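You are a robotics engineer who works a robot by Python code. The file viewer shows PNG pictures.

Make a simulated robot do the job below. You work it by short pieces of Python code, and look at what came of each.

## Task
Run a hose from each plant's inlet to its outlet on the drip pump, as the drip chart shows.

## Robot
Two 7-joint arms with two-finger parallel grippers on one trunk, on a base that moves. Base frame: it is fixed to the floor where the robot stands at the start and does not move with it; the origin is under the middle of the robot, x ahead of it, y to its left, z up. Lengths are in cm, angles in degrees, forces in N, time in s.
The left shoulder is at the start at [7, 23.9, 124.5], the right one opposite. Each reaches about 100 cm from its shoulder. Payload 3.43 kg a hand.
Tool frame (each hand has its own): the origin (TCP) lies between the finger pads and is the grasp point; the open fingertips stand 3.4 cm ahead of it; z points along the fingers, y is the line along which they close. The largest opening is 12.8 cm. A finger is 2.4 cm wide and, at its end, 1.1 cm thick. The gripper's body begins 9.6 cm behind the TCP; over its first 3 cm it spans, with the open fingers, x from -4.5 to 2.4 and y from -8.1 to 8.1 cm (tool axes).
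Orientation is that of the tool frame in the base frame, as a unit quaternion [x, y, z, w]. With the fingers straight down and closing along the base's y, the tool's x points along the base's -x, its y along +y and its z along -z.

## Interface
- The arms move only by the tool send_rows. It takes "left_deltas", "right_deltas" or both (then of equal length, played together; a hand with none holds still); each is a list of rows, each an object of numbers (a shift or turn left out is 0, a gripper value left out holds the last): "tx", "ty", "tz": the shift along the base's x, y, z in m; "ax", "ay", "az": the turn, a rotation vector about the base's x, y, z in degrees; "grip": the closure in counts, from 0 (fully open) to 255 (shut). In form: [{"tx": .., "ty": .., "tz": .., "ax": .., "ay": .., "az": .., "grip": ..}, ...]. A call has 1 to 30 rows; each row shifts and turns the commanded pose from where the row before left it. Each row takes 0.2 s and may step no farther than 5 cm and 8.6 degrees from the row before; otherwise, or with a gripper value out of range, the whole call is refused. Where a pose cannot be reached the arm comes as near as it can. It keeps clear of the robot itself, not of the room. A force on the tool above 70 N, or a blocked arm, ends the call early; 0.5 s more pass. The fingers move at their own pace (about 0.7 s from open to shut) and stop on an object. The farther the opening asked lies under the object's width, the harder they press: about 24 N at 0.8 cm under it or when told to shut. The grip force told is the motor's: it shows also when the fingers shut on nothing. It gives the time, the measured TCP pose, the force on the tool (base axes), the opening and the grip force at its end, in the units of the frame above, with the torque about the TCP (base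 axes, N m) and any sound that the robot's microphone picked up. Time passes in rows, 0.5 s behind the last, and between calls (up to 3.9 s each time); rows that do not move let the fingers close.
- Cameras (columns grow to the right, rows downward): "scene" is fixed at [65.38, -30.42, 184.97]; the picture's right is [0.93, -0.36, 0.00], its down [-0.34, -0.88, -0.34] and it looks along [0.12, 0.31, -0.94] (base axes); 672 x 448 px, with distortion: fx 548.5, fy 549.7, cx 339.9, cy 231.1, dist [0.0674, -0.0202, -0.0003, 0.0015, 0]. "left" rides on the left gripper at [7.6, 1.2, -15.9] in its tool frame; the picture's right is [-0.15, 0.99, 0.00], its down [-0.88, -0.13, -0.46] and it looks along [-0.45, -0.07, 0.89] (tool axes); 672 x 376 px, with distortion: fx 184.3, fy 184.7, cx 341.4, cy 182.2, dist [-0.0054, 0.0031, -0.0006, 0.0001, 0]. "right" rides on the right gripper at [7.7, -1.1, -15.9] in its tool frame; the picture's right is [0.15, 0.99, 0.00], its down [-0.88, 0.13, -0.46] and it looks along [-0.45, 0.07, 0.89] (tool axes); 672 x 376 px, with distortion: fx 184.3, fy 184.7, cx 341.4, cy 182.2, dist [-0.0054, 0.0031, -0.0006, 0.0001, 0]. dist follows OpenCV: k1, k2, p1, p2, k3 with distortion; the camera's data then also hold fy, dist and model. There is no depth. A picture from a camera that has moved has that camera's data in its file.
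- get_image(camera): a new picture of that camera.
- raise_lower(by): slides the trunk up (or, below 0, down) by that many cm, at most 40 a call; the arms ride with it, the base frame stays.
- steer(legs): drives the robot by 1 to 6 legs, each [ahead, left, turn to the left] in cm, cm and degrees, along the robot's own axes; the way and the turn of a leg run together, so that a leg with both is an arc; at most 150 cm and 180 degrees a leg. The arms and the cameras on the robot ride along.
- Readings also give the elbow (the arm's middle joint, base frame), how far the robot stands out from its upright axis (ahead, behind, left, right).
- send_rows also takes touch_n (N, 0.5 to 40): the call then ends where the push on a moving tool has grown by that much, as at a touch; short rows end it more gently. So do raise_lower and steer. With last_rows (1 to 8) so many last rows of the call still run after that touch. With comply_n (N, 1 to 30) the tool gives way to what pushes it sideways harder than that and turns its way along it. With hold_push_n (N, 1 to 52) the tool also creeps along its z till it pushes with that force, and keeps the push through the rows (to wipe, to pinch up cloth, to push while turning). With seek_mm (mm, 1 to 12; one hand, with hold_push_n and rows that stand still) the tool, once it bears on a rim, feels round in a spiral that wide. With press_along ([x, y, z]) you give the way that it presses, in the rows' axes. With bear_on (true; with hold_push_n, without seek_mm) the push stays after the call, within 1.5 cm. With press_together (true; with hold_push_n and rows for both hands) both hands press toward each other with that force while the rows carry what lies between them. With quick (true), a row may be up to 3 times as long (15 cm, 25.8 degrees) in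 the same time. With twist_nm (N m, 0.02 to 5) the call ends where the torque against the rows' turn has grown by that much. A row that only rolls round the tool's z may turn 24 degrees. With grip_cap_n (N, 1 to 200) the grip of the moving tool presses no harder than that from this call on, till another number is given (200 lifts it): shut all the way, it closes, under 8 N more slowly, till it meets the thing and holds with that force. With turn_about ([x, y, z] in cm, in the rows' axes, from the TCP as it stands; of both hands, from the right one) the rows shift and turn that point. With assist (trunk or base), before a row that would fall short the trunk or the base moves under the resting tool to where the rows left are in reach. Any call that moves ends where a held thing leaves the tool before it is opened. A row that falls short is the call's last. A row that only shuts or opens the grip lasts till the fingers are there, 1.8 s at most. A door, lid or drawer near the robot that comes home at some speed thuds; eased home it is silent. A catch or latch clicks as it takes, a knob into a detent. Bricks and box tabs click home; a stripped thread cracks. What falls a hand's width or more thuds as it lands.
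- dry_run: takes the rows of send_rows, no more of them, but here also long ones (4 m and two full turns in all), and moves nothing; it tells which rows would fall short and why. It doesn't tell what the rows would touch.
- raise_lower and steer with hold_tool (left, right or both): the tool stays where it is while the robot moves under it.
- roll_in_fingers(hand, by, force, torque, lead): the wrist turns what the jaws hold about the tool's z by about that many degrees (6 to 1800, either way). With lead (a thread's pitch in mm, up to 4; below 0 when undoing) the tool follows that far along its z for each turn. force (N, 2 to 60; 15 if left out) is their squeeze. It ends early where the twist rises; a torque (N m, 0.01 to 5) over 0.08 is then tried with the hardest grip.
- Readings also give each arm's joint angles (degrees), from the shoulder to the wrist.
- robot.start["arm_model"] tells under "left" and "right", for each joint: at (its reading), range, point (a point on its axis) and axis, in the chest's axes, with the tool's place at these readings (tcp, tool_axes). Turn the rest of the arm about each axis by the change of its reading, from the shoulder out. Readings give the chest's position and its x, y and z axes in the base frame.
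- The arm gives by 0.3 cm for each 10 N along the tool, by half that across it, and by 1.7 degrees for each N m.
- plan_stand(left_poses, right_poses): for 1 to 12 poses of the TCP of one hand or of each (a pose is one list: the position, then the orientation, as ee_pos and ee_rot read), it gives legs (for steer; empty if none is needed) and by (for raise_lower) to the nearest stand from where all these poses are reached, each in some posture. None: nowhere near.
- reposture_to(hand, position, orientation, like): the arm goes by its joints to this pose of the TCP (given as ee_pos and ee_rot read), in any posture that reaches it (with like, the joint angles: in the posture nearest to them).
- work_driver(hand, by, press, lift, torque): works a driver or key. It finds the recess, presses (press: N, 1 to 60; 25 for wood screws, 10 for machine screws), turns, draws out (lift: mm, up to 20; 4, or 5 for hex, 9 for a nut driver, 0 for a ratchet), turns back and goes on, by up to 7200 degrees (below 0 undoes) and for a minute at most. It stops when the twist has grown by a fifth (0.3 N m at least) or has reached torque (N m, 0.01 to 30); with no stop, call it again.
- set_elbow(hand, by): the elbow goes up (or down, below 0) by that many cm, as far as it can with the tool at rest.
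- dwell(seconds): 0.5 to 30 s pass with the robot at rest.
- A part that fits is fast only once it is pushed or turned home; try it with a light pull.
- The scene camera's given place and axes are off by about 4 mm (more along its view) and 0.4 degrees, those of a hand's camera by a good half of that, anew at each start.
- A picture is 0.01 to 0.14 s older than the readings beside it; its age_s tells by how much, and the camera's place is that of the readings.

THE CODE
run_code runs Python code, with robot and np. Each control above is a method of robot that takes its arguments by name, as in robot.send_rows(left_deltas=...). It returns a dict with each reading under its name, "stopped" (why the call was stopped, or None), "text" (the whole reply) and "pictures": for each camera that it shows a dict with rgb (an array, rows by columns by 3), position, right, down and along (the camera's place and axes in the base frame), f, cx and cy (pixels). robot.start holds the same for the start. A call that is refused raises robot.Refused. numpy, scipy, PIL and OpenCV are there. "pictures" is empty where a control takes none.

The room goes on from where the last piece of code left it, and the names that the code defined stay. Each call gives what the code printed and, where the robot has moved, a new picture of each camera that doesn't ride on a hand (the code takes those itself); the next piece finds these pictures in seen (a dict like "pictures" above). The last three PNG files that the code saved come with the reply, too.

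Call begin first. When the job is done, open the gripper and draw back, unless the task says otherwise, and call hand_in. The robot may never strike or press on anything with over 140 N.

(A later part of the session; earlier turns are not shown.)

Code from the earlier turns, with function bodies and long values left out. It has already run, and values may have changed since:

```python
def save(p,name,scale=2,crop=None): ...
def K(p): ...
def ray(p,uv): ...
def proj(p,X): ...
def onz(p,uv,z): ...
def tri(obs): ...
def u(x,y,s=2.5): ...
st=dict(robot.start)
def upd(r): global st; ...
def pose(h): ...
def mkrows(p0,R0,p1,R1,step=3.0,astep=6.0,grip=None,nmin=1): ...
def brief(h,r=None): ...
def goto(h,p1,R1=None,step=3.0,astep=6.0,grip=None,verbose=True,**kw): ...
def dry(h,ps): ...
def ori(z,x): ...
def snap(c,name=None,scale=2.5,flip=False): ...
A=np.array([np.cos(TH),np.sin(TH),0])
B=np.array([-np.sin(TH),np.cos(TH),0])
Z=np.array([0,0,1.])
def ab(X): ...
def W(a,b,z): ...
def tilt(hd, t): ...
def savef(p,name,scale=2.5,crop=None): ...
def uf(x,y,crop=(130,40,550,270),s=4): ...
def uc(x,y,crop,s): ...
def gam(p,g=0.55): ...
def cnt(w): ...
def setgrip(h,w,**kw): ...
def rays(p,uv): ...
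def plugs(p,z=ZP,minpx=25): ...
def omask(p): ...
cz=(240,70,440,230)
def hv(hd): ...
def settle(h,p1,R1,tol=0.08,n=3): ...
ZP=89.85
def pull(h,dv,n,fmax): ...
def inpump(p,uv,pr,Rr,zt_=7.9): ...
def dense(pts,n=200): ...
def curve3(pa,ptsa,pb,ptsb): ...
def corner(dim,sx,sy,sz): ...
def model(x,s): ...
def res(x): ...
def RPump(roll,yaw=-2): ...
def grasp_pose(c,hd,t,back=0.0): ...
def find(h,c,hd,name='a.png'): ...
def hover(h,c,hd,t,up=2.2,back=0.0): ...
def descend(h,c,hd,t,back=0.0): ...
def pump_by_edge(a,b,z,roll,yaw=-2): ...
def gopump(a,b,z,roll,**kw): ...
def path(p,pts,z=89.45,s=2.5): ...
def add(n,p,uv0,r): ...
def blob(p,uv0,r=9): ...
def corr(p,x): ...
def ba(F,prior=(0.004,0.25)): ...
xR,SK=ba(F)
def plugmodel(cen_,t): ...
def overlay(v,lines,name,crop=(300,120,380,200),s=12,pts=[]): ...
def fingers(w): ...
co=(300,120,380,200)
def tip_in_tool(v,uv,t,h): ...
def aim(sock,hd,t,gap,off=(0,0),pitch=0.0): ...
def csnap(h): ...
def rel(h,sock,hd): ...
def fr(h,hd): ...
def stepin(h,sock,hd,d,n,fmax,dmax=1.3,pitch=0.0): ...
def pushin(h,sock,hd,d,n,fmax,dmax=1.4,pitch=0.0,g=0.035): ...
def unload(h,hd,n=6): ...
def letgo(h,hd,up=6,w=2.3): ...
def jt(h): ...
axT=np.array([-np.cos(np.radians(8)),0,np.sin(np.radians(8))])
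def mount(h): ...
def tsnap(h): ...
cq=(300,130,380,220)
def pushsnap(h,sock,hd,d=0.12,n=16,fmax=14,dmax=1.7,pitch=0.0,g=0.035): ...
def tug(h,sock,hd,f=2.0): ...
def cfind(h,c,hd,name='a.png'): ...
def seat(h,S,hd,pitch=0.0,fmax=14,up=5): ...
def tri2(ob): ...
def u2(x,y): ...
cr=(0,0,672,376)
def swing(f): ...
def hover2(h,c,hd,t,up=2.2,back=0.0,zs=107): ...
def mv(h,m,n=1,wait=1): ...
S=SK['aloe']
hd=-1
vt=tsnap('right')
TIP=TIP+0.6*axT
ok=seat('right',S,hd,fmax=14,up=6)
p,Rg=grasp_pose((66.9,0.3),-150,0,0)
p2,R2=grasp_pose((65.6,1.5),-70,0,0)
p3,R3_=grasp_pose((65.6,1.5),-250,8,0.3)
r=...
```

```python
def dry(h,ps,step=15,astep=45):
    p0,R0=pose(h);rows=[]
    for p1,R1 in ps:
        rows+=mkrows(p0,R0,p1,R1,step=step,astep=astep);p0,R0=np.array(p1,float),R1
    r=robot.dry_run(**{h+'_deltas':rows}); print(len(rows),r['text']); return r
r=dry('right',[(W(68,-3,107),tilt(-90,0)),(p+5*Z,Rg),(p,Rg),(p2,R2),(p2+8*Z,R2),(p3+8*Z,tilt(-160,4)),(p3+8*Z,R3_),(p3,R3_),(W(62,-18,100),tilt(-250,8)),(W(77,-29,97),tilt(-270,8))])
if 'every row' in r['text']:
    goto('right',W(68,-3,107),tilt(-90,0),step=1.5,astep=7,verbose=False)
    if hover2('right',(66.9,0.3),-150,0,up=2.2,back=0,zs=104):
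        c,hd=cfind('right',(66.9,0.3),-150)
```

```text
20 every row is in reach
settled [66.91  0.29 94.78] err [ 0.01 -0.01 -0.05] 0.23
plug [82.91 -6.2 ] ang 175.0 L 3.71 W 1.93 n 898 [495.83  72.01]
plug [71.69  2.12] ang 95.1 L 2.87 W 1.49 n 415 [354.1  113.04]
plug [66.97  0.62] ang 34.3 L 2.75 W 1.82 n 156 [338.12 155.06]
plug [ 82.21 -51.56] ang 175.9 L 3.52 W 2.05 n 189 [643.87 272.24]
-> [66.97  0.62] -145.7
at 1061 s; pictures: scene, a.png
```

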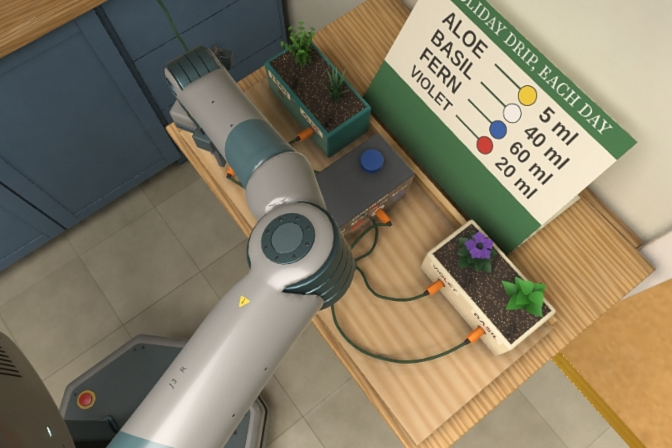

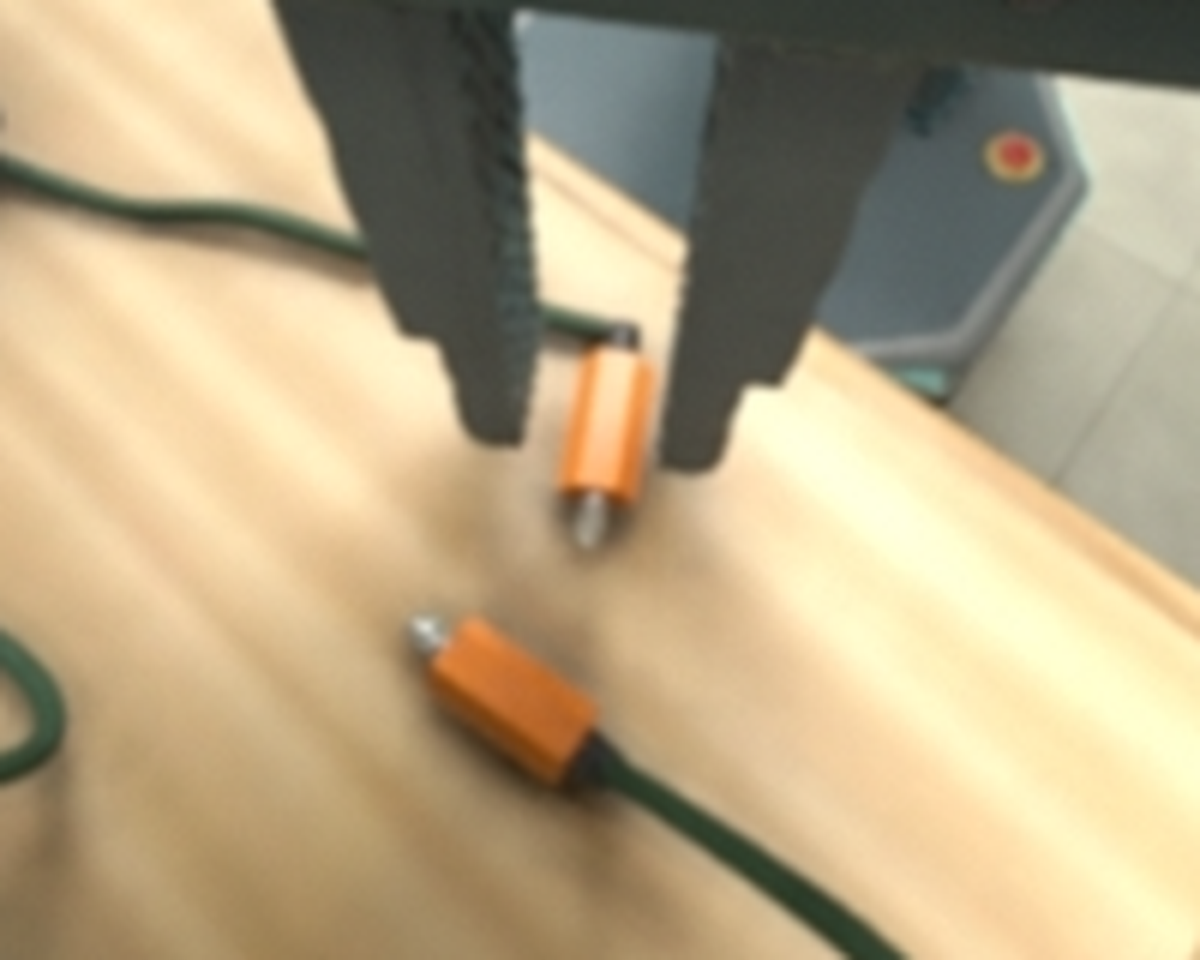

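```python
hd=-148
ok=descend('right',c,hd,0,back=0.2)
if ok:
    p,Rg=pose('right');J=p+2.4*hv(hd);mv('right',0.5*Z,2)
    J2=J+1.1*A+0.4*B
    for f in (0.33,0.66,1.0):
        h_=hd+80*f;goto('right',J+(J2-J)*f-2.4*hv(h_)+0.5*Z,tilt(h_,0),step=0.3,astep=5,touch_n=4,verbose=False)
    p,Rg=pose('right');goto('right',p-1.0*Z,Rg,step=0.15,touch_n=3)
    mv('right',0.12*Z);setgrip('right',2.2)
    p,Rg=pose('right');goto('right',p+3*Z,Rg,step=0.5,touch_n=3,verbose=False)
    c,hd=cfind('right',(65.5,2),-68)
```

```text
settled [67.18  0.65 94.38] err [ 0.07 -0.06  0.05] 0.03
touch dz -0.03 lateral [ 0.01 -0.03] stopped
right pos [64.15 20.38 92.62] F [-0.5, 0.9, -0.1] w 1.36 gf 23.8 J [92.0, -12.5, -106.3, 74.5, -83.7, 74.1, 53.5] stopped None
right pos [61.94 21.13 92.77] F [0.3, 1.3, 0.3] w 1.36 gf 24.5 J [90.3, -13.9, -103.9, 74.9, -86.2, 76.6, -24.0] stopped stopped in row 6 (right hand): the force on the tool changed by as much as was asked; the commanded pose now lies on the row's line, as far along as the tool got
   err [-0.08  0.09  0.65] 0.0
right pos [62.06 21.04 92.64] F [0.0, 0.5, -0.2] w 2.17 gf 0.0 J [90.3, -13.8, -103.8, 75.1, -86.3, 76.6, -23.8] stopped None
plug [65.6  1.6] ang 109.3 L 2.91 W 1.47 n 271 [340.28 157.19]
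plug [71.76  2.16] ang 100.0 L 2.83 W 1.51 n 235 [383.54 176.75]
-> [65.6  1.6] -70.7
at 1079 s; pictures: scene, a.png
```

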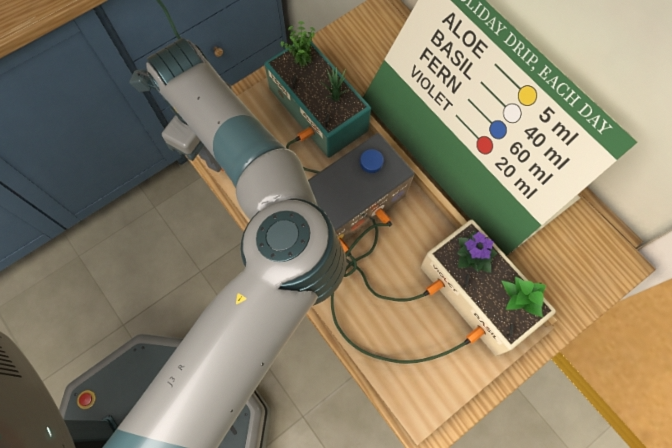

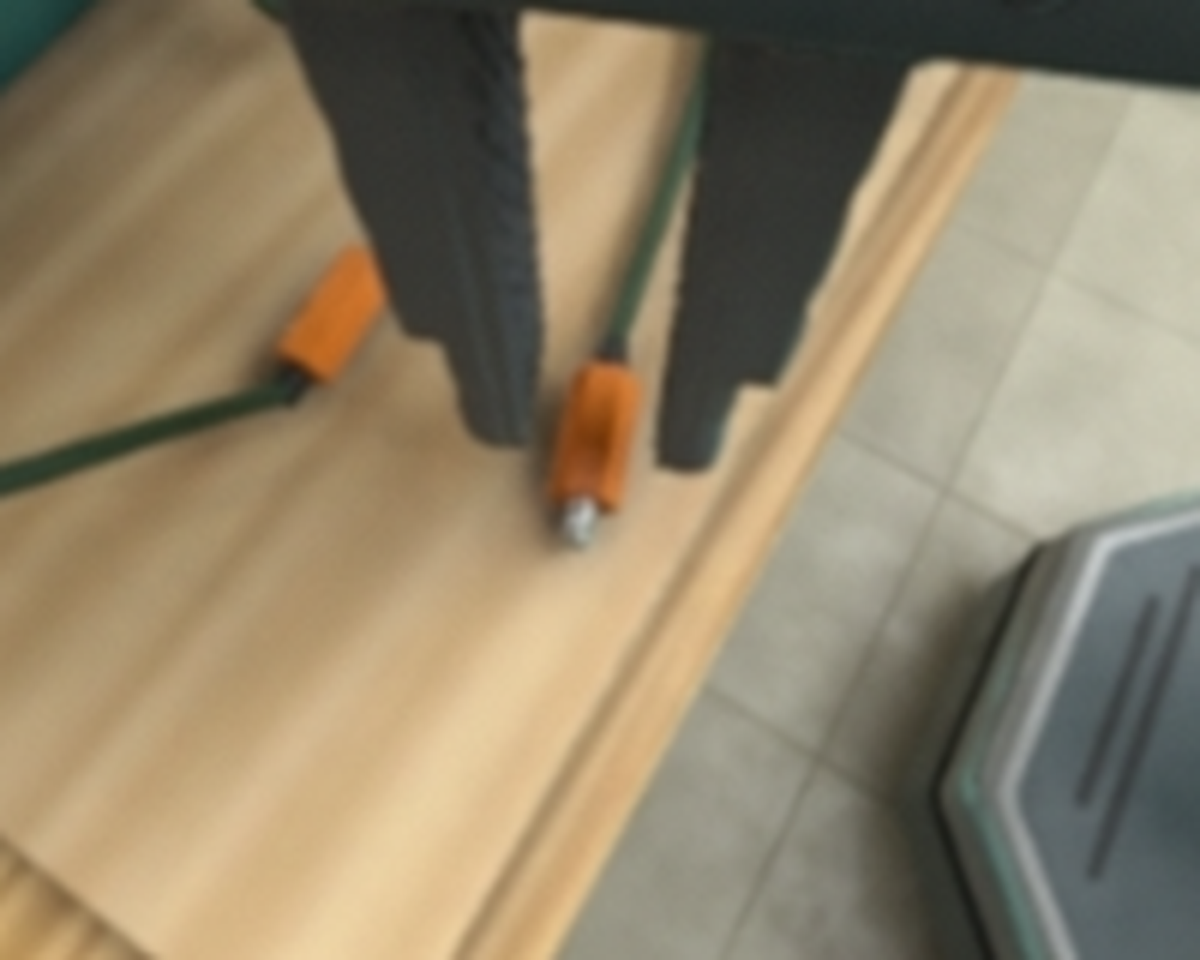

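```python
goto('right',W(65.5,-1,104),tilt(-70,0),step=1.2,verbose=False)
goto('right',W(65.5,-1,104),tilt(-160,4),step=1.2,astep=7,verbose=False)
if hover2('right',(65.6,1.6),-250.7,8,up=2.2,back=0.45,zs=104):
    c,hd=cfind('right',(65.6,1.6),-250.7);brief('right')
    ok=descend('right',c,hd,8,back=0.45)
    zg=pose('right')[0][2];print('h',zg-ZP)
    vt=tsnap('right');savef(vt,'r.png',12,co)
```

```text
settled [65.92  0.79 94.96] err [ 0.04  0.01 -0.  ] 0.23
plug [83.74 -3.03] ang 4.5 L 3.74 W 1.71 n 1265 [165.96  17.83]
plug [71.73  2.41] ang 92.8 L 3.23 W 1.51 n 365 [288.22 140.45]
plug [65.5   2.02] ang 109.5 L 3.03 W 1.51 n 282 [338.83 160.97]
-> [65.5   2.02] -250.5
right pos [62.81 20.03 94.96] F [0.2, 0.1, 0.4] w 2.17 gf 0.0 J [102.7, -11.3, -116.8, 81.0, -67.5, 56.5, 153.6] stopped None
settled [65.85  1.24 94.4 ] err [ 0.05  0.05 -0.06] 0.26
touch dz -0.05 lateral [0.04 0.1 ] stopped
right pos [62.5  20.49 92.84] F [-0.3, 0.9, -0.2] w 1.37 gf 23.6 J [101.1, -12.6, -118.1, 79.8, -68.8, 55.3, 154.1] stopped None
h 2.990000000000009
at 1101 s; pictures: scene, a.png, r.png
```

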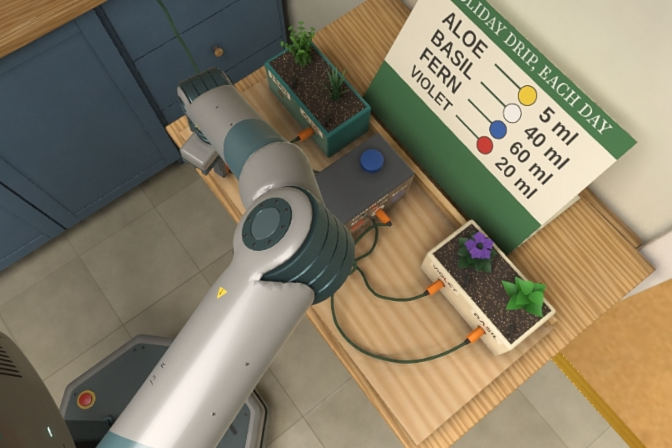

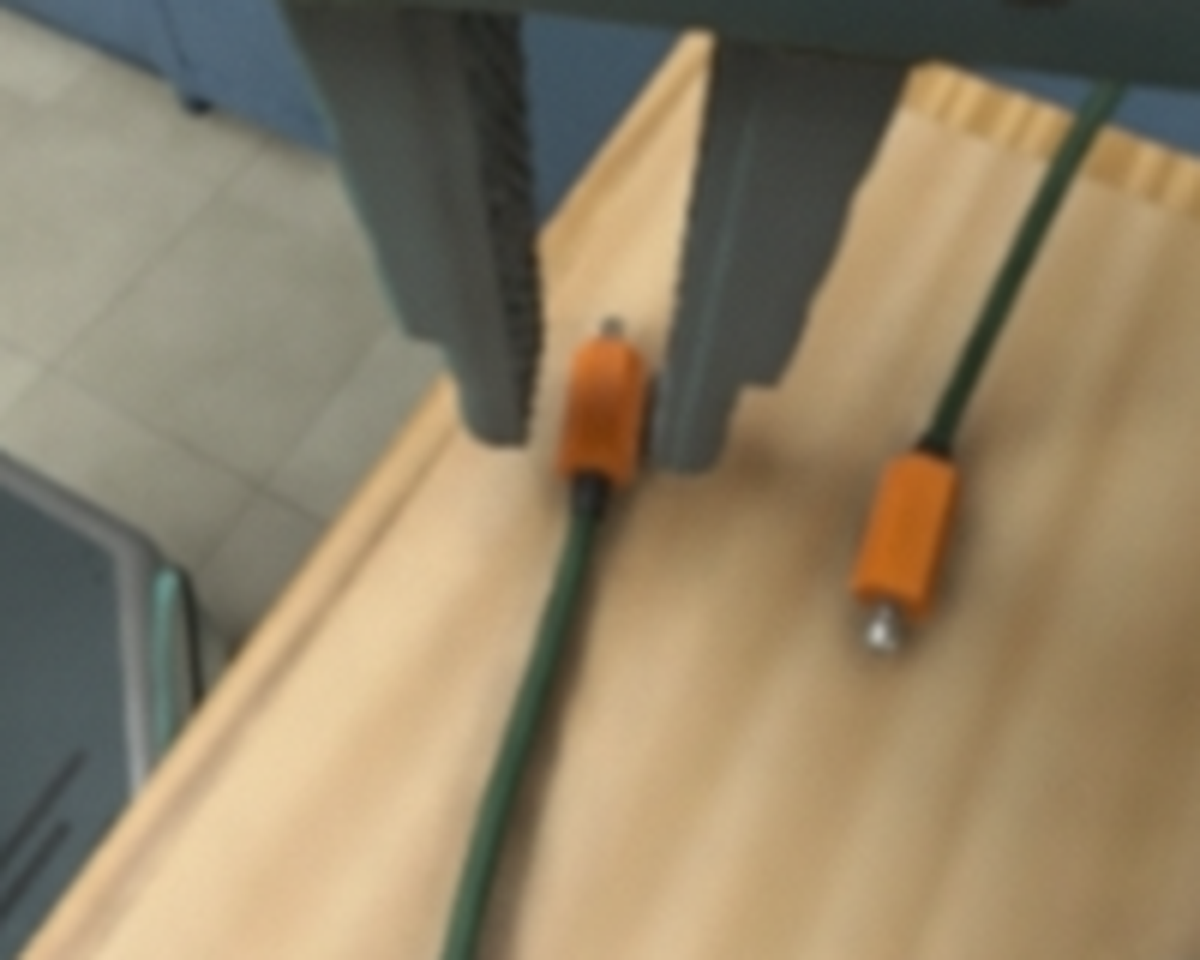

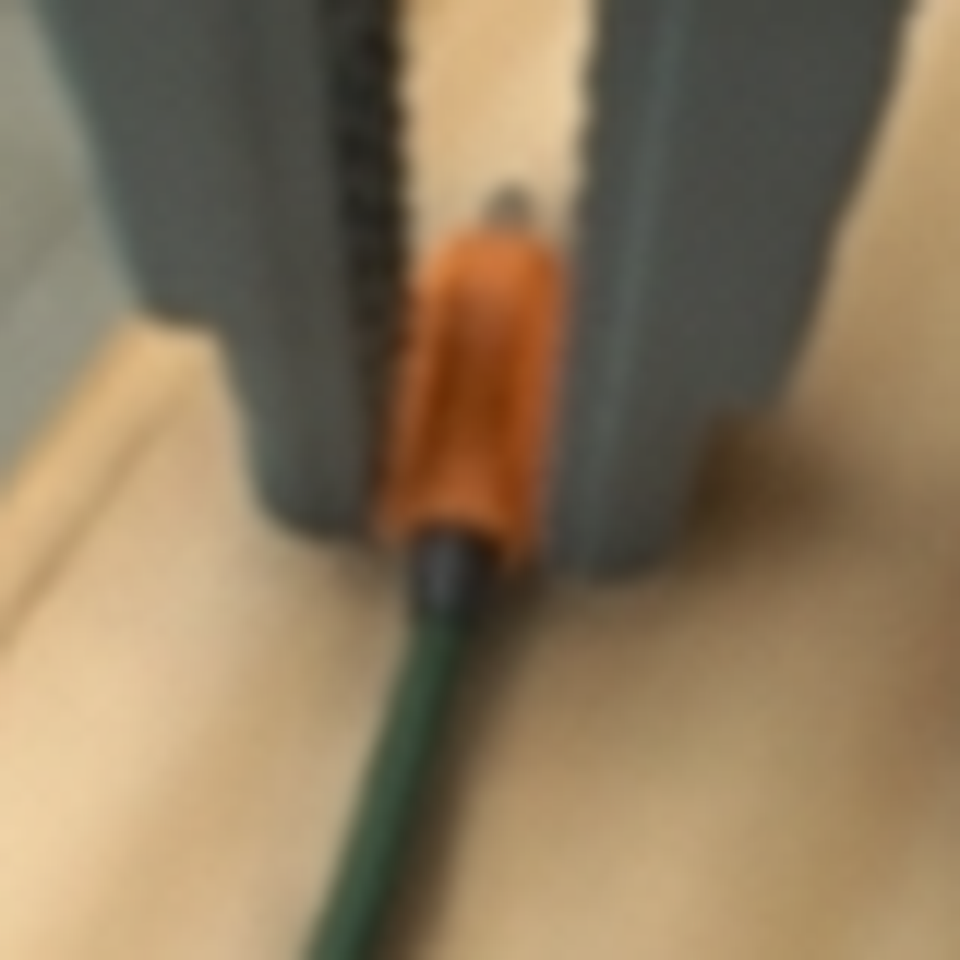

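```python
TIP=tip_in_tool(vt,uf(511,187,co,12),8,2.92);print(TIP)
mv('right',1.2*Z,3)
X0=np.array([70.8,-13.9])
def arcp(ang,rad,z=94.0,X0=X0):
    d=np.array([np.cos(np.radians(ang)),np.sin(np.radians(ang))]);q=X0+d*(rad+1.6);return W(q[0],q[1],z),tilt(ang-360,8)
r=dry('right',[arcp(135,13.8),arcp(165,13.8),arcp(185,14),arcp(190,19),arcp(200,22)])
if 'every row' in r['text']:
    for ang in (125,140,155,170,185):
        r=goto('right',*arcp(ang,13.8),step=0.5,astep=4,touch_n=5,verbose=False);print(ang,ab(pose('right')[0]),r['right_force'],r['stopped'])
        if r['stopped']: break
    v=csnap('right');savef(v,'r.png');s=snap('scene','s.png')
```

```text
[-2.52  0.08  3.3 ]
5 every row is in reach
125 [61.98 -1.56 94.04] [0.7, 1.3, 0.0] None
140 [58.91 -3.97 93.98] [-0.5, 0.3, -0.4] None
155 [57.02 -7.27 94.05] [0.0, 0.9, 0.0] None
170 [ 55.5  -11.48  93.88] [-0.5, -0.7, -0.5] None
185 [ 55.39 -15.01  93.93] [0.3, -0.3, -1.1] None
at 1114 s; pictures: scene, r.png, s.png
```

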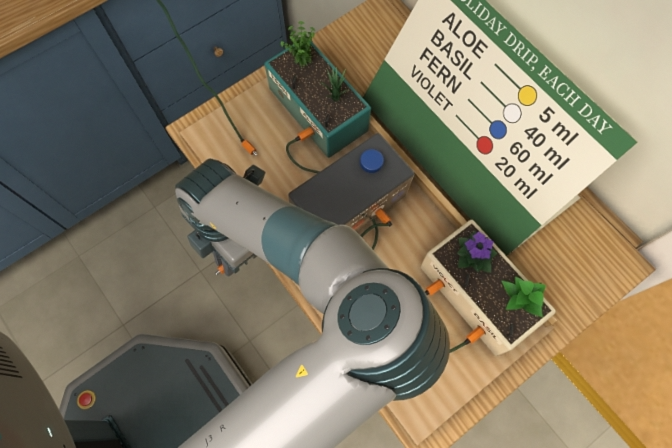

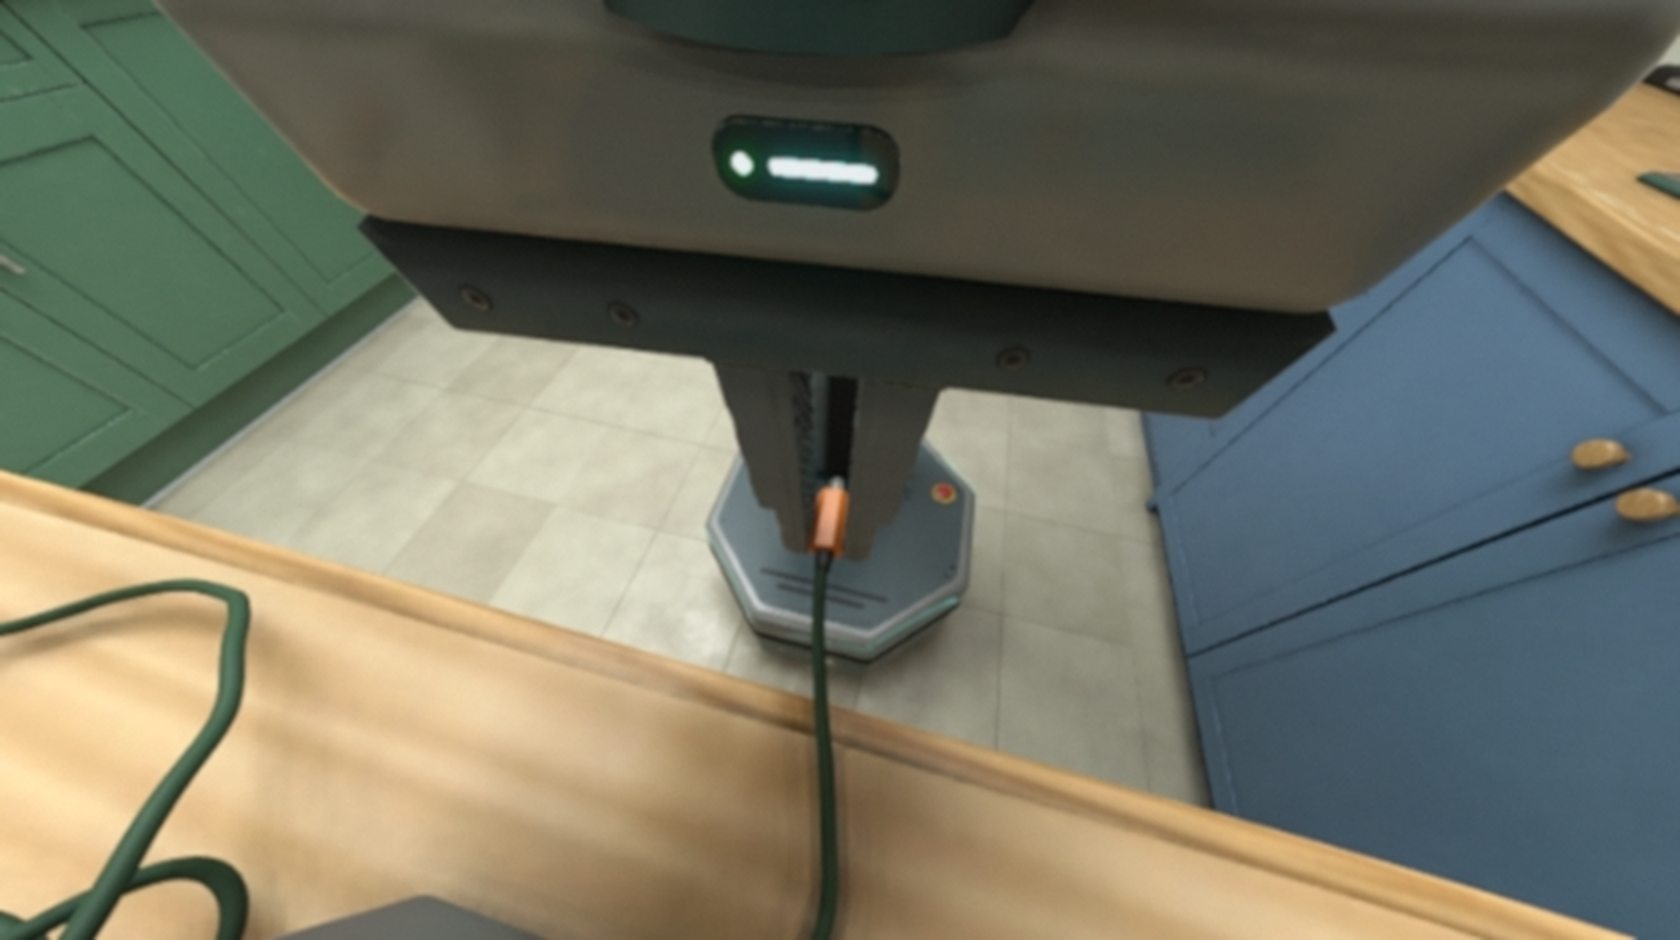

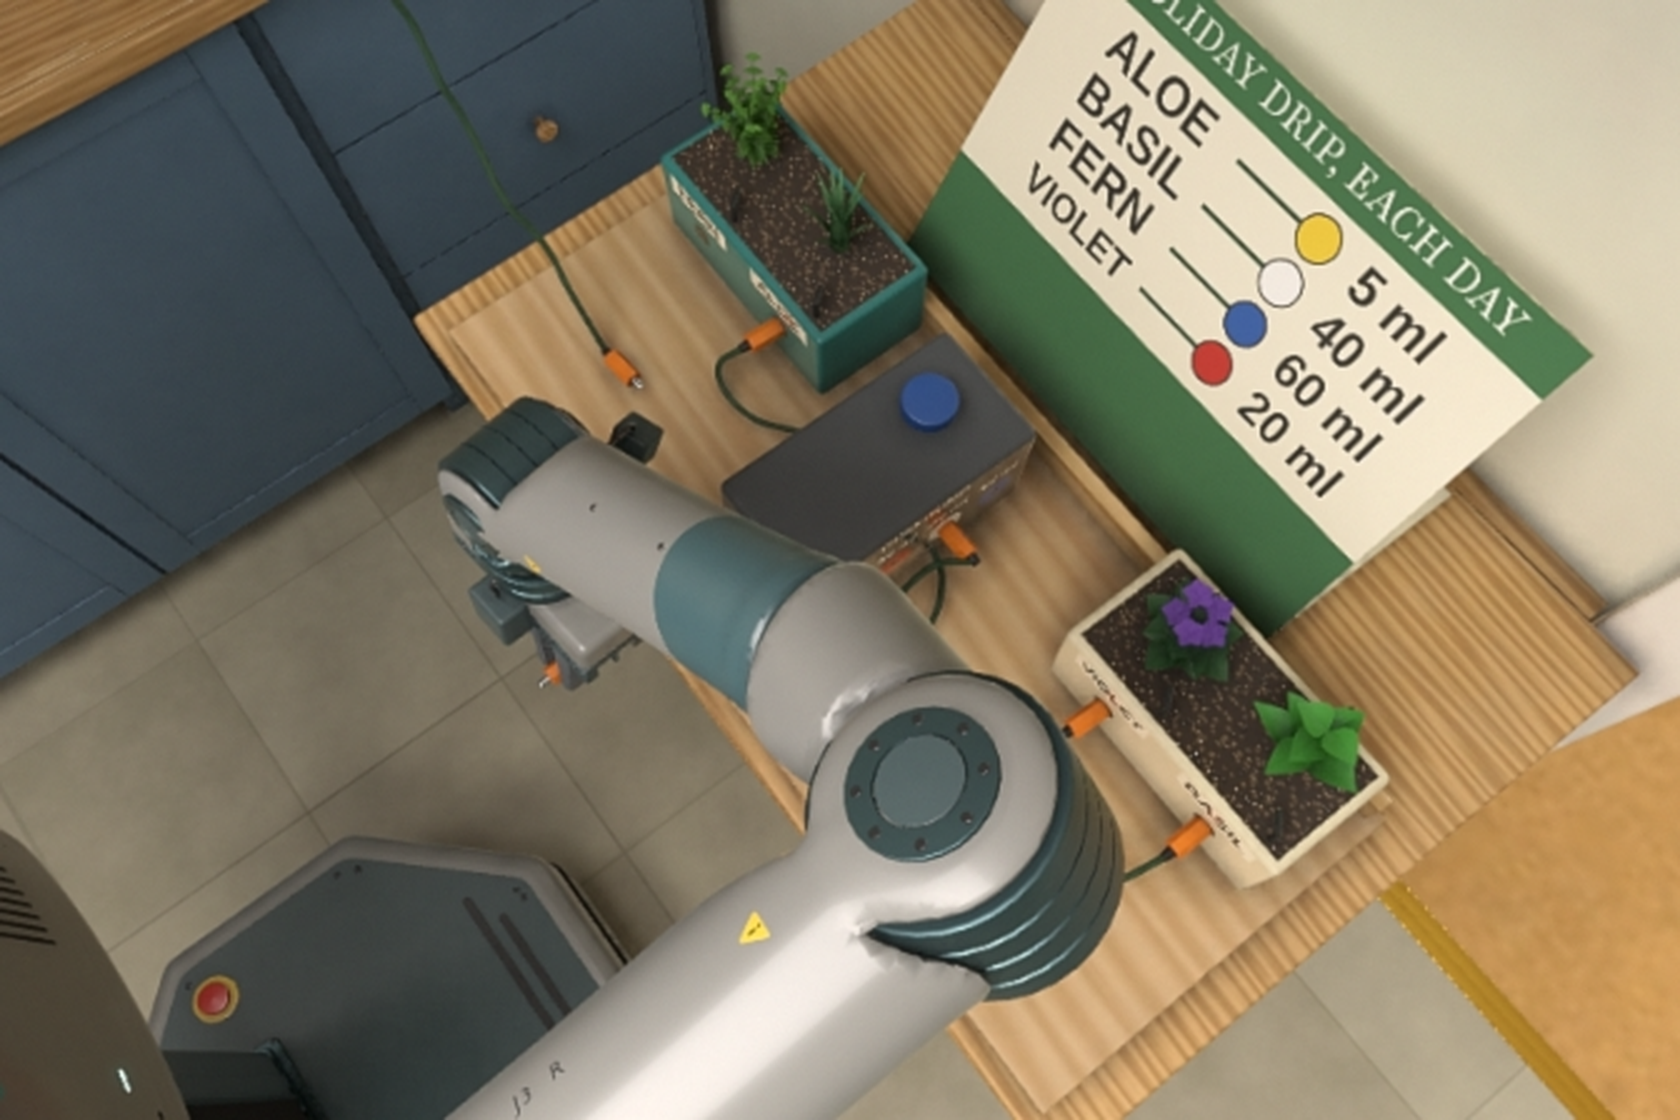

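```python
import inspect
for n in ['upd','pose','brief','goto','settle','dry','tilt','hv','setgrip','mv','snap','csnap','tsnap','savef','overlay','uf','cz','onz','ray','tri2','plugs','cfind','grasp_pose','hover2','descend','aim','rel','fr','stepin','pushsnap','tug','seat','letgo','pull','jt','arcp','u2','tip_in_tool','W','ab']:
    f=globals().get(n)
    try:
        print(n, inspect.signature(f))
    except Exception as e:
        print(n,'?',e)
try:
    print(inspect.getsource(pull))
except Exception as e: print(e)
print(co,cq,cr,axT,TIP,SK)
from PIL import Image
s=robot.get_image(camera='scene')
print(s.keys())
```

```text
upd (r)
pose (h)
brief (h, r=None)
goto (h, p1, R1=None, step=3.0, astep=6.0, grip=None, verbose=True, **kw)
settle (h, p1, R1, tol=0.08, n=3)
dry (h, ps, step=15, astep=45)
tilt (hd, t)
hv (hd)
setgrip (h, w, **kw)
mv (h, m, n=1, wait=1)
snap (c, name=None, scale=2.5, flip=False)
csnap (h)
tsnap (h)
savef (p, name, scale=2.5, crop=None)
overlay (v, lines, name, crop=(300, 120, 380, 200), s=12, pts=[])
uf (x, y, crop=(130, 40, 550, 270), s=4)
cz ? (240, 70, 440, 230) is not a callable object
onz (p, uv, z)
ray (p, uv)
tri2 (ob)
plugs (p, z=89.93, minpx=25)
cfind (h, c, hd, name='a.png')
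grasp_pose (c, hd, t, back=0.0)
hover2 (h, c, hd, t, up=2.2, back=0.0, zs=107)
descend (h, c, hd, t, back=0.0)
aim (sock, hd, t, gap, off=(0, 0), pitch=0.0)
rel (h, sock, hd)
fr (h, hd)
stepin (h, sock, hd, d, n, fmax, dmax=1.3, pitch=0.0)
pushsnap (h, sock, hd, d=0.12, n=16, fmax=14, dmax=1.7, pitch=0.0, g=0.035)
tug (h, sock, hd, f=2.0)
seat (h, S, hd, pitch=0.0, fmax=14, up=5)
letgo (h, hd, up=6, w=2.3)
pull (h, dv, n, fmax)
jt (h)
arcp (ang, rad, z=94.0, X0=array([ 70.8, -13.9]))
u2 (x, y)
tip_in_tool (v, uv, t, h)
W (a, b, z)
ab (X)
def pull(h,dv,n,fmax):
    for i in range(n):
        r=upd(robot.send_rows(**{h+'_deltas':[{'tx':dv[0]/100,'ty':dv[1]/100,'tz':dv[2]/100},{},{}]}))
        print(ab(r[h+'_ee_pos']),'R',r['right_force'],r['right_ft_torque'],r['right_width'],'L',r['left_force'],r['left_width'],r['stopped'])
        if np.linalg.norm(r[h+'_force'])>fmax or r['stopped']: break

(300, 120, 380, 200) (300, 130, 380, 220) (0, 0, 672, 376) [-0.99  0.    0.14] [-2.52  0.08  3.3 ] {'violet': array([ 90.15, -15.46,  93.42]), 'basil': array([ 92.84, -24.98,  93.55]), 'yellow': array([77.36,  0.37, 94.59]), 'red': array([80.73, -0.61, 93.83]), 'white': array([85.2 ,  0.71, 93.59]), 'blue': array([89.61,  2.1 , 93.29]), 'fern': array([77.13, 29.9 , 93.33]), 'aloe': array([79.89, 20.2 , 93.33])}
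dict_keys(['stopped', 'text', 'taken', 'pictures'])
at 1114 s; pictures: none, as the robot has not moved
```

```python
print(A,B,cz,cr)
p=snap('scene','s.png')
v=snap('right','r.png')
```

```text
[0.96 0.29 0.  ] [-0.29  0.96  0.  ] (240, 70, 440, 230) (0, 0, 672, 376)
at 1114 s; pictures: s.png, r.png
```

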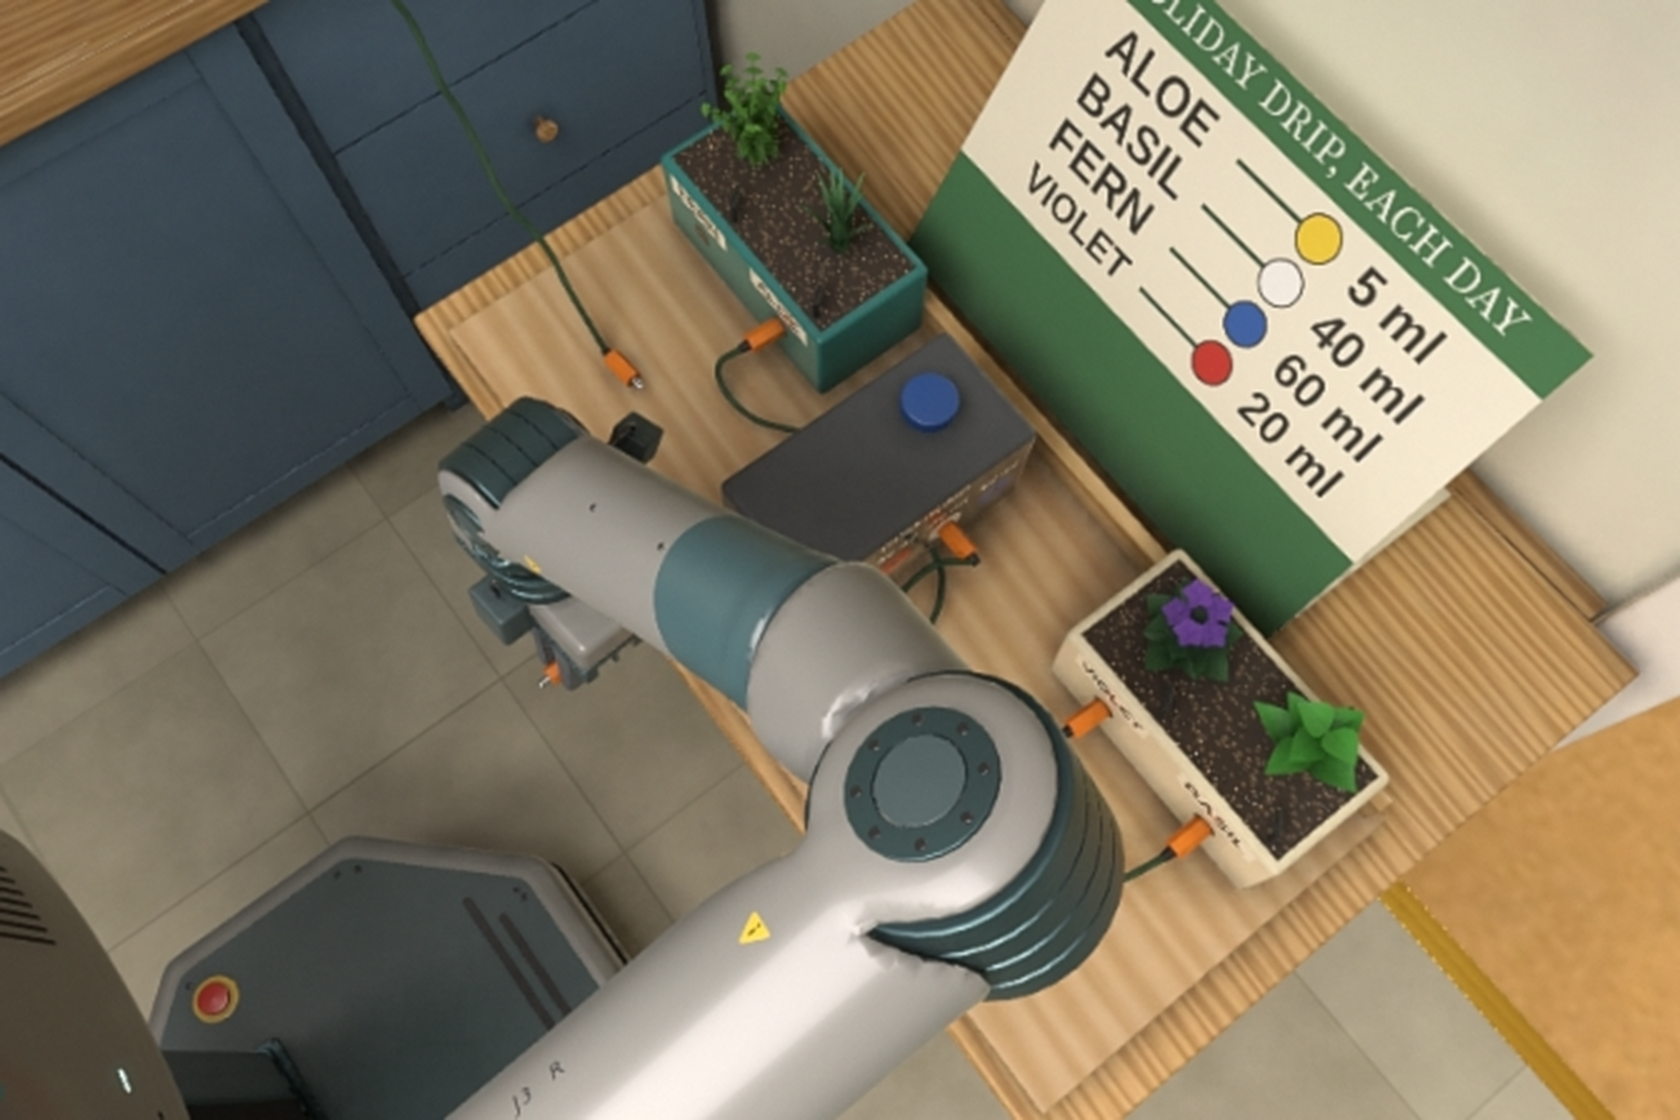

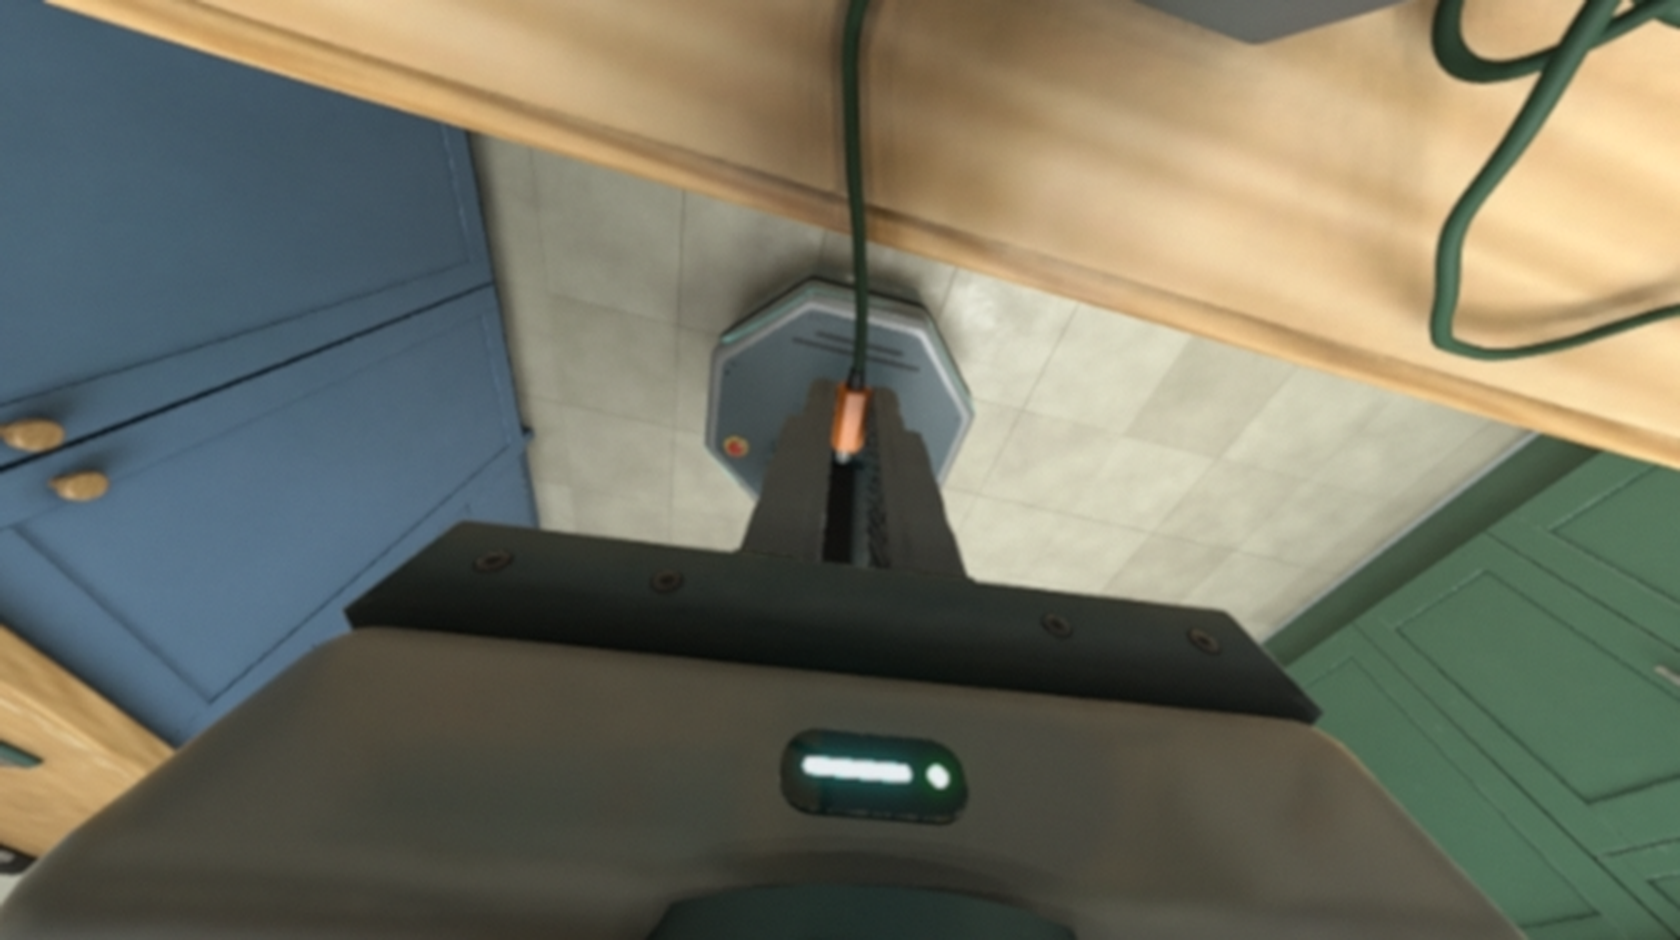

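```python
v=snap('left','l.png')
upd(robot.dwell(seconds=0.5))
print(st['text'] if 'text' in st else st.keys())
d=-A*0.4-B*0.2
pull('right',d,5,6)
v=csnap('right');savef(v,'r.png',2.5)
```

```text
time_s: 1114.1
left_ee_pos: [57.85, 49.87, 132.15]
left_ee_rot: [0.826, -0.558, 0.07, 0.049]
left_force: [0.6, -0.2, 0.2]
left_mean force: [-0.08, -0.13, -0.35]
left_ft_torque: [0.01, -0.02, -0.02]
left_width: 1.38
left_grip_force: 24.1
left_joint angles: [131.4, 59.3, -105.0, 73.1, -66.0, 112.3, -66.5]
left_elbow: [25.98, 48.77, 140.07]
right_ee_pos: [57.37, 1.84, 93.94]
right_ee_rot: [0.979, 0.191, -0.067, 0.014]
right_force: [-0.4, 1.4, -0.6]
right_mean force: [-0.27, -0.06, -0.22]
right_ft_torque: [0.02, 0.04, 0.0]
right_width: 1.37
right_grip_force: 23.9
right_joint angles: [102.8, 4.8, -115.5, 112.2, -78.1, 61.9, 94.3]
right_elbow: [72.18, -24.81, 132.98]
trunk travel left (down, up): [-72.7, 21.3]
robot x, y, heading: [18.14, -15.59, 16.4]
stands out: [63.2, 29.9, 66.9, 32.3]
chest position: [18.62, -15.1, 124.68]
chest axes: [[0.958, 0.2866, -0.0039], [-0.2867, 0.958, -0.0021], [0.0031, 0.0031, 1.0]]
[ 55.   -15.22  94.06] R [-0.3, -0.2, 0.3] [-0.04, -0.02, -0.02] 1.37 L [0.0, 0.1, 0.1] 1.38 None
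[ 54.52 -15.38  94.02] R [0.0, -0.4, -0.4] [0.0, 0.0, 0.03] 1.37 L [-0.5, -0.7, -0.2] 1.38 None
[ 54.18 -15.6   94.03] R [-0.5, -0.2, -1.0] [-0.02, -0.01, 0.04] 1.37 L [0.4, 0.5, -0.2] 1.38 None
[ 53.79 -15.79  93.99] R [-0.1, -0.6, -0.2] [0.0, 0.02, 0.01] 1.37 L [-0.2, -0.4, -0.3] 1.38 None
[ 53.44 -15.95  94.08] R [0.1, -0.6, 0.1] [0.0, -0.03, 0.02] 1.37 L [-0.4, -0.1, 0.8] 1.38 None
at 1118 s; pictures: scene, l.png, r.png
```

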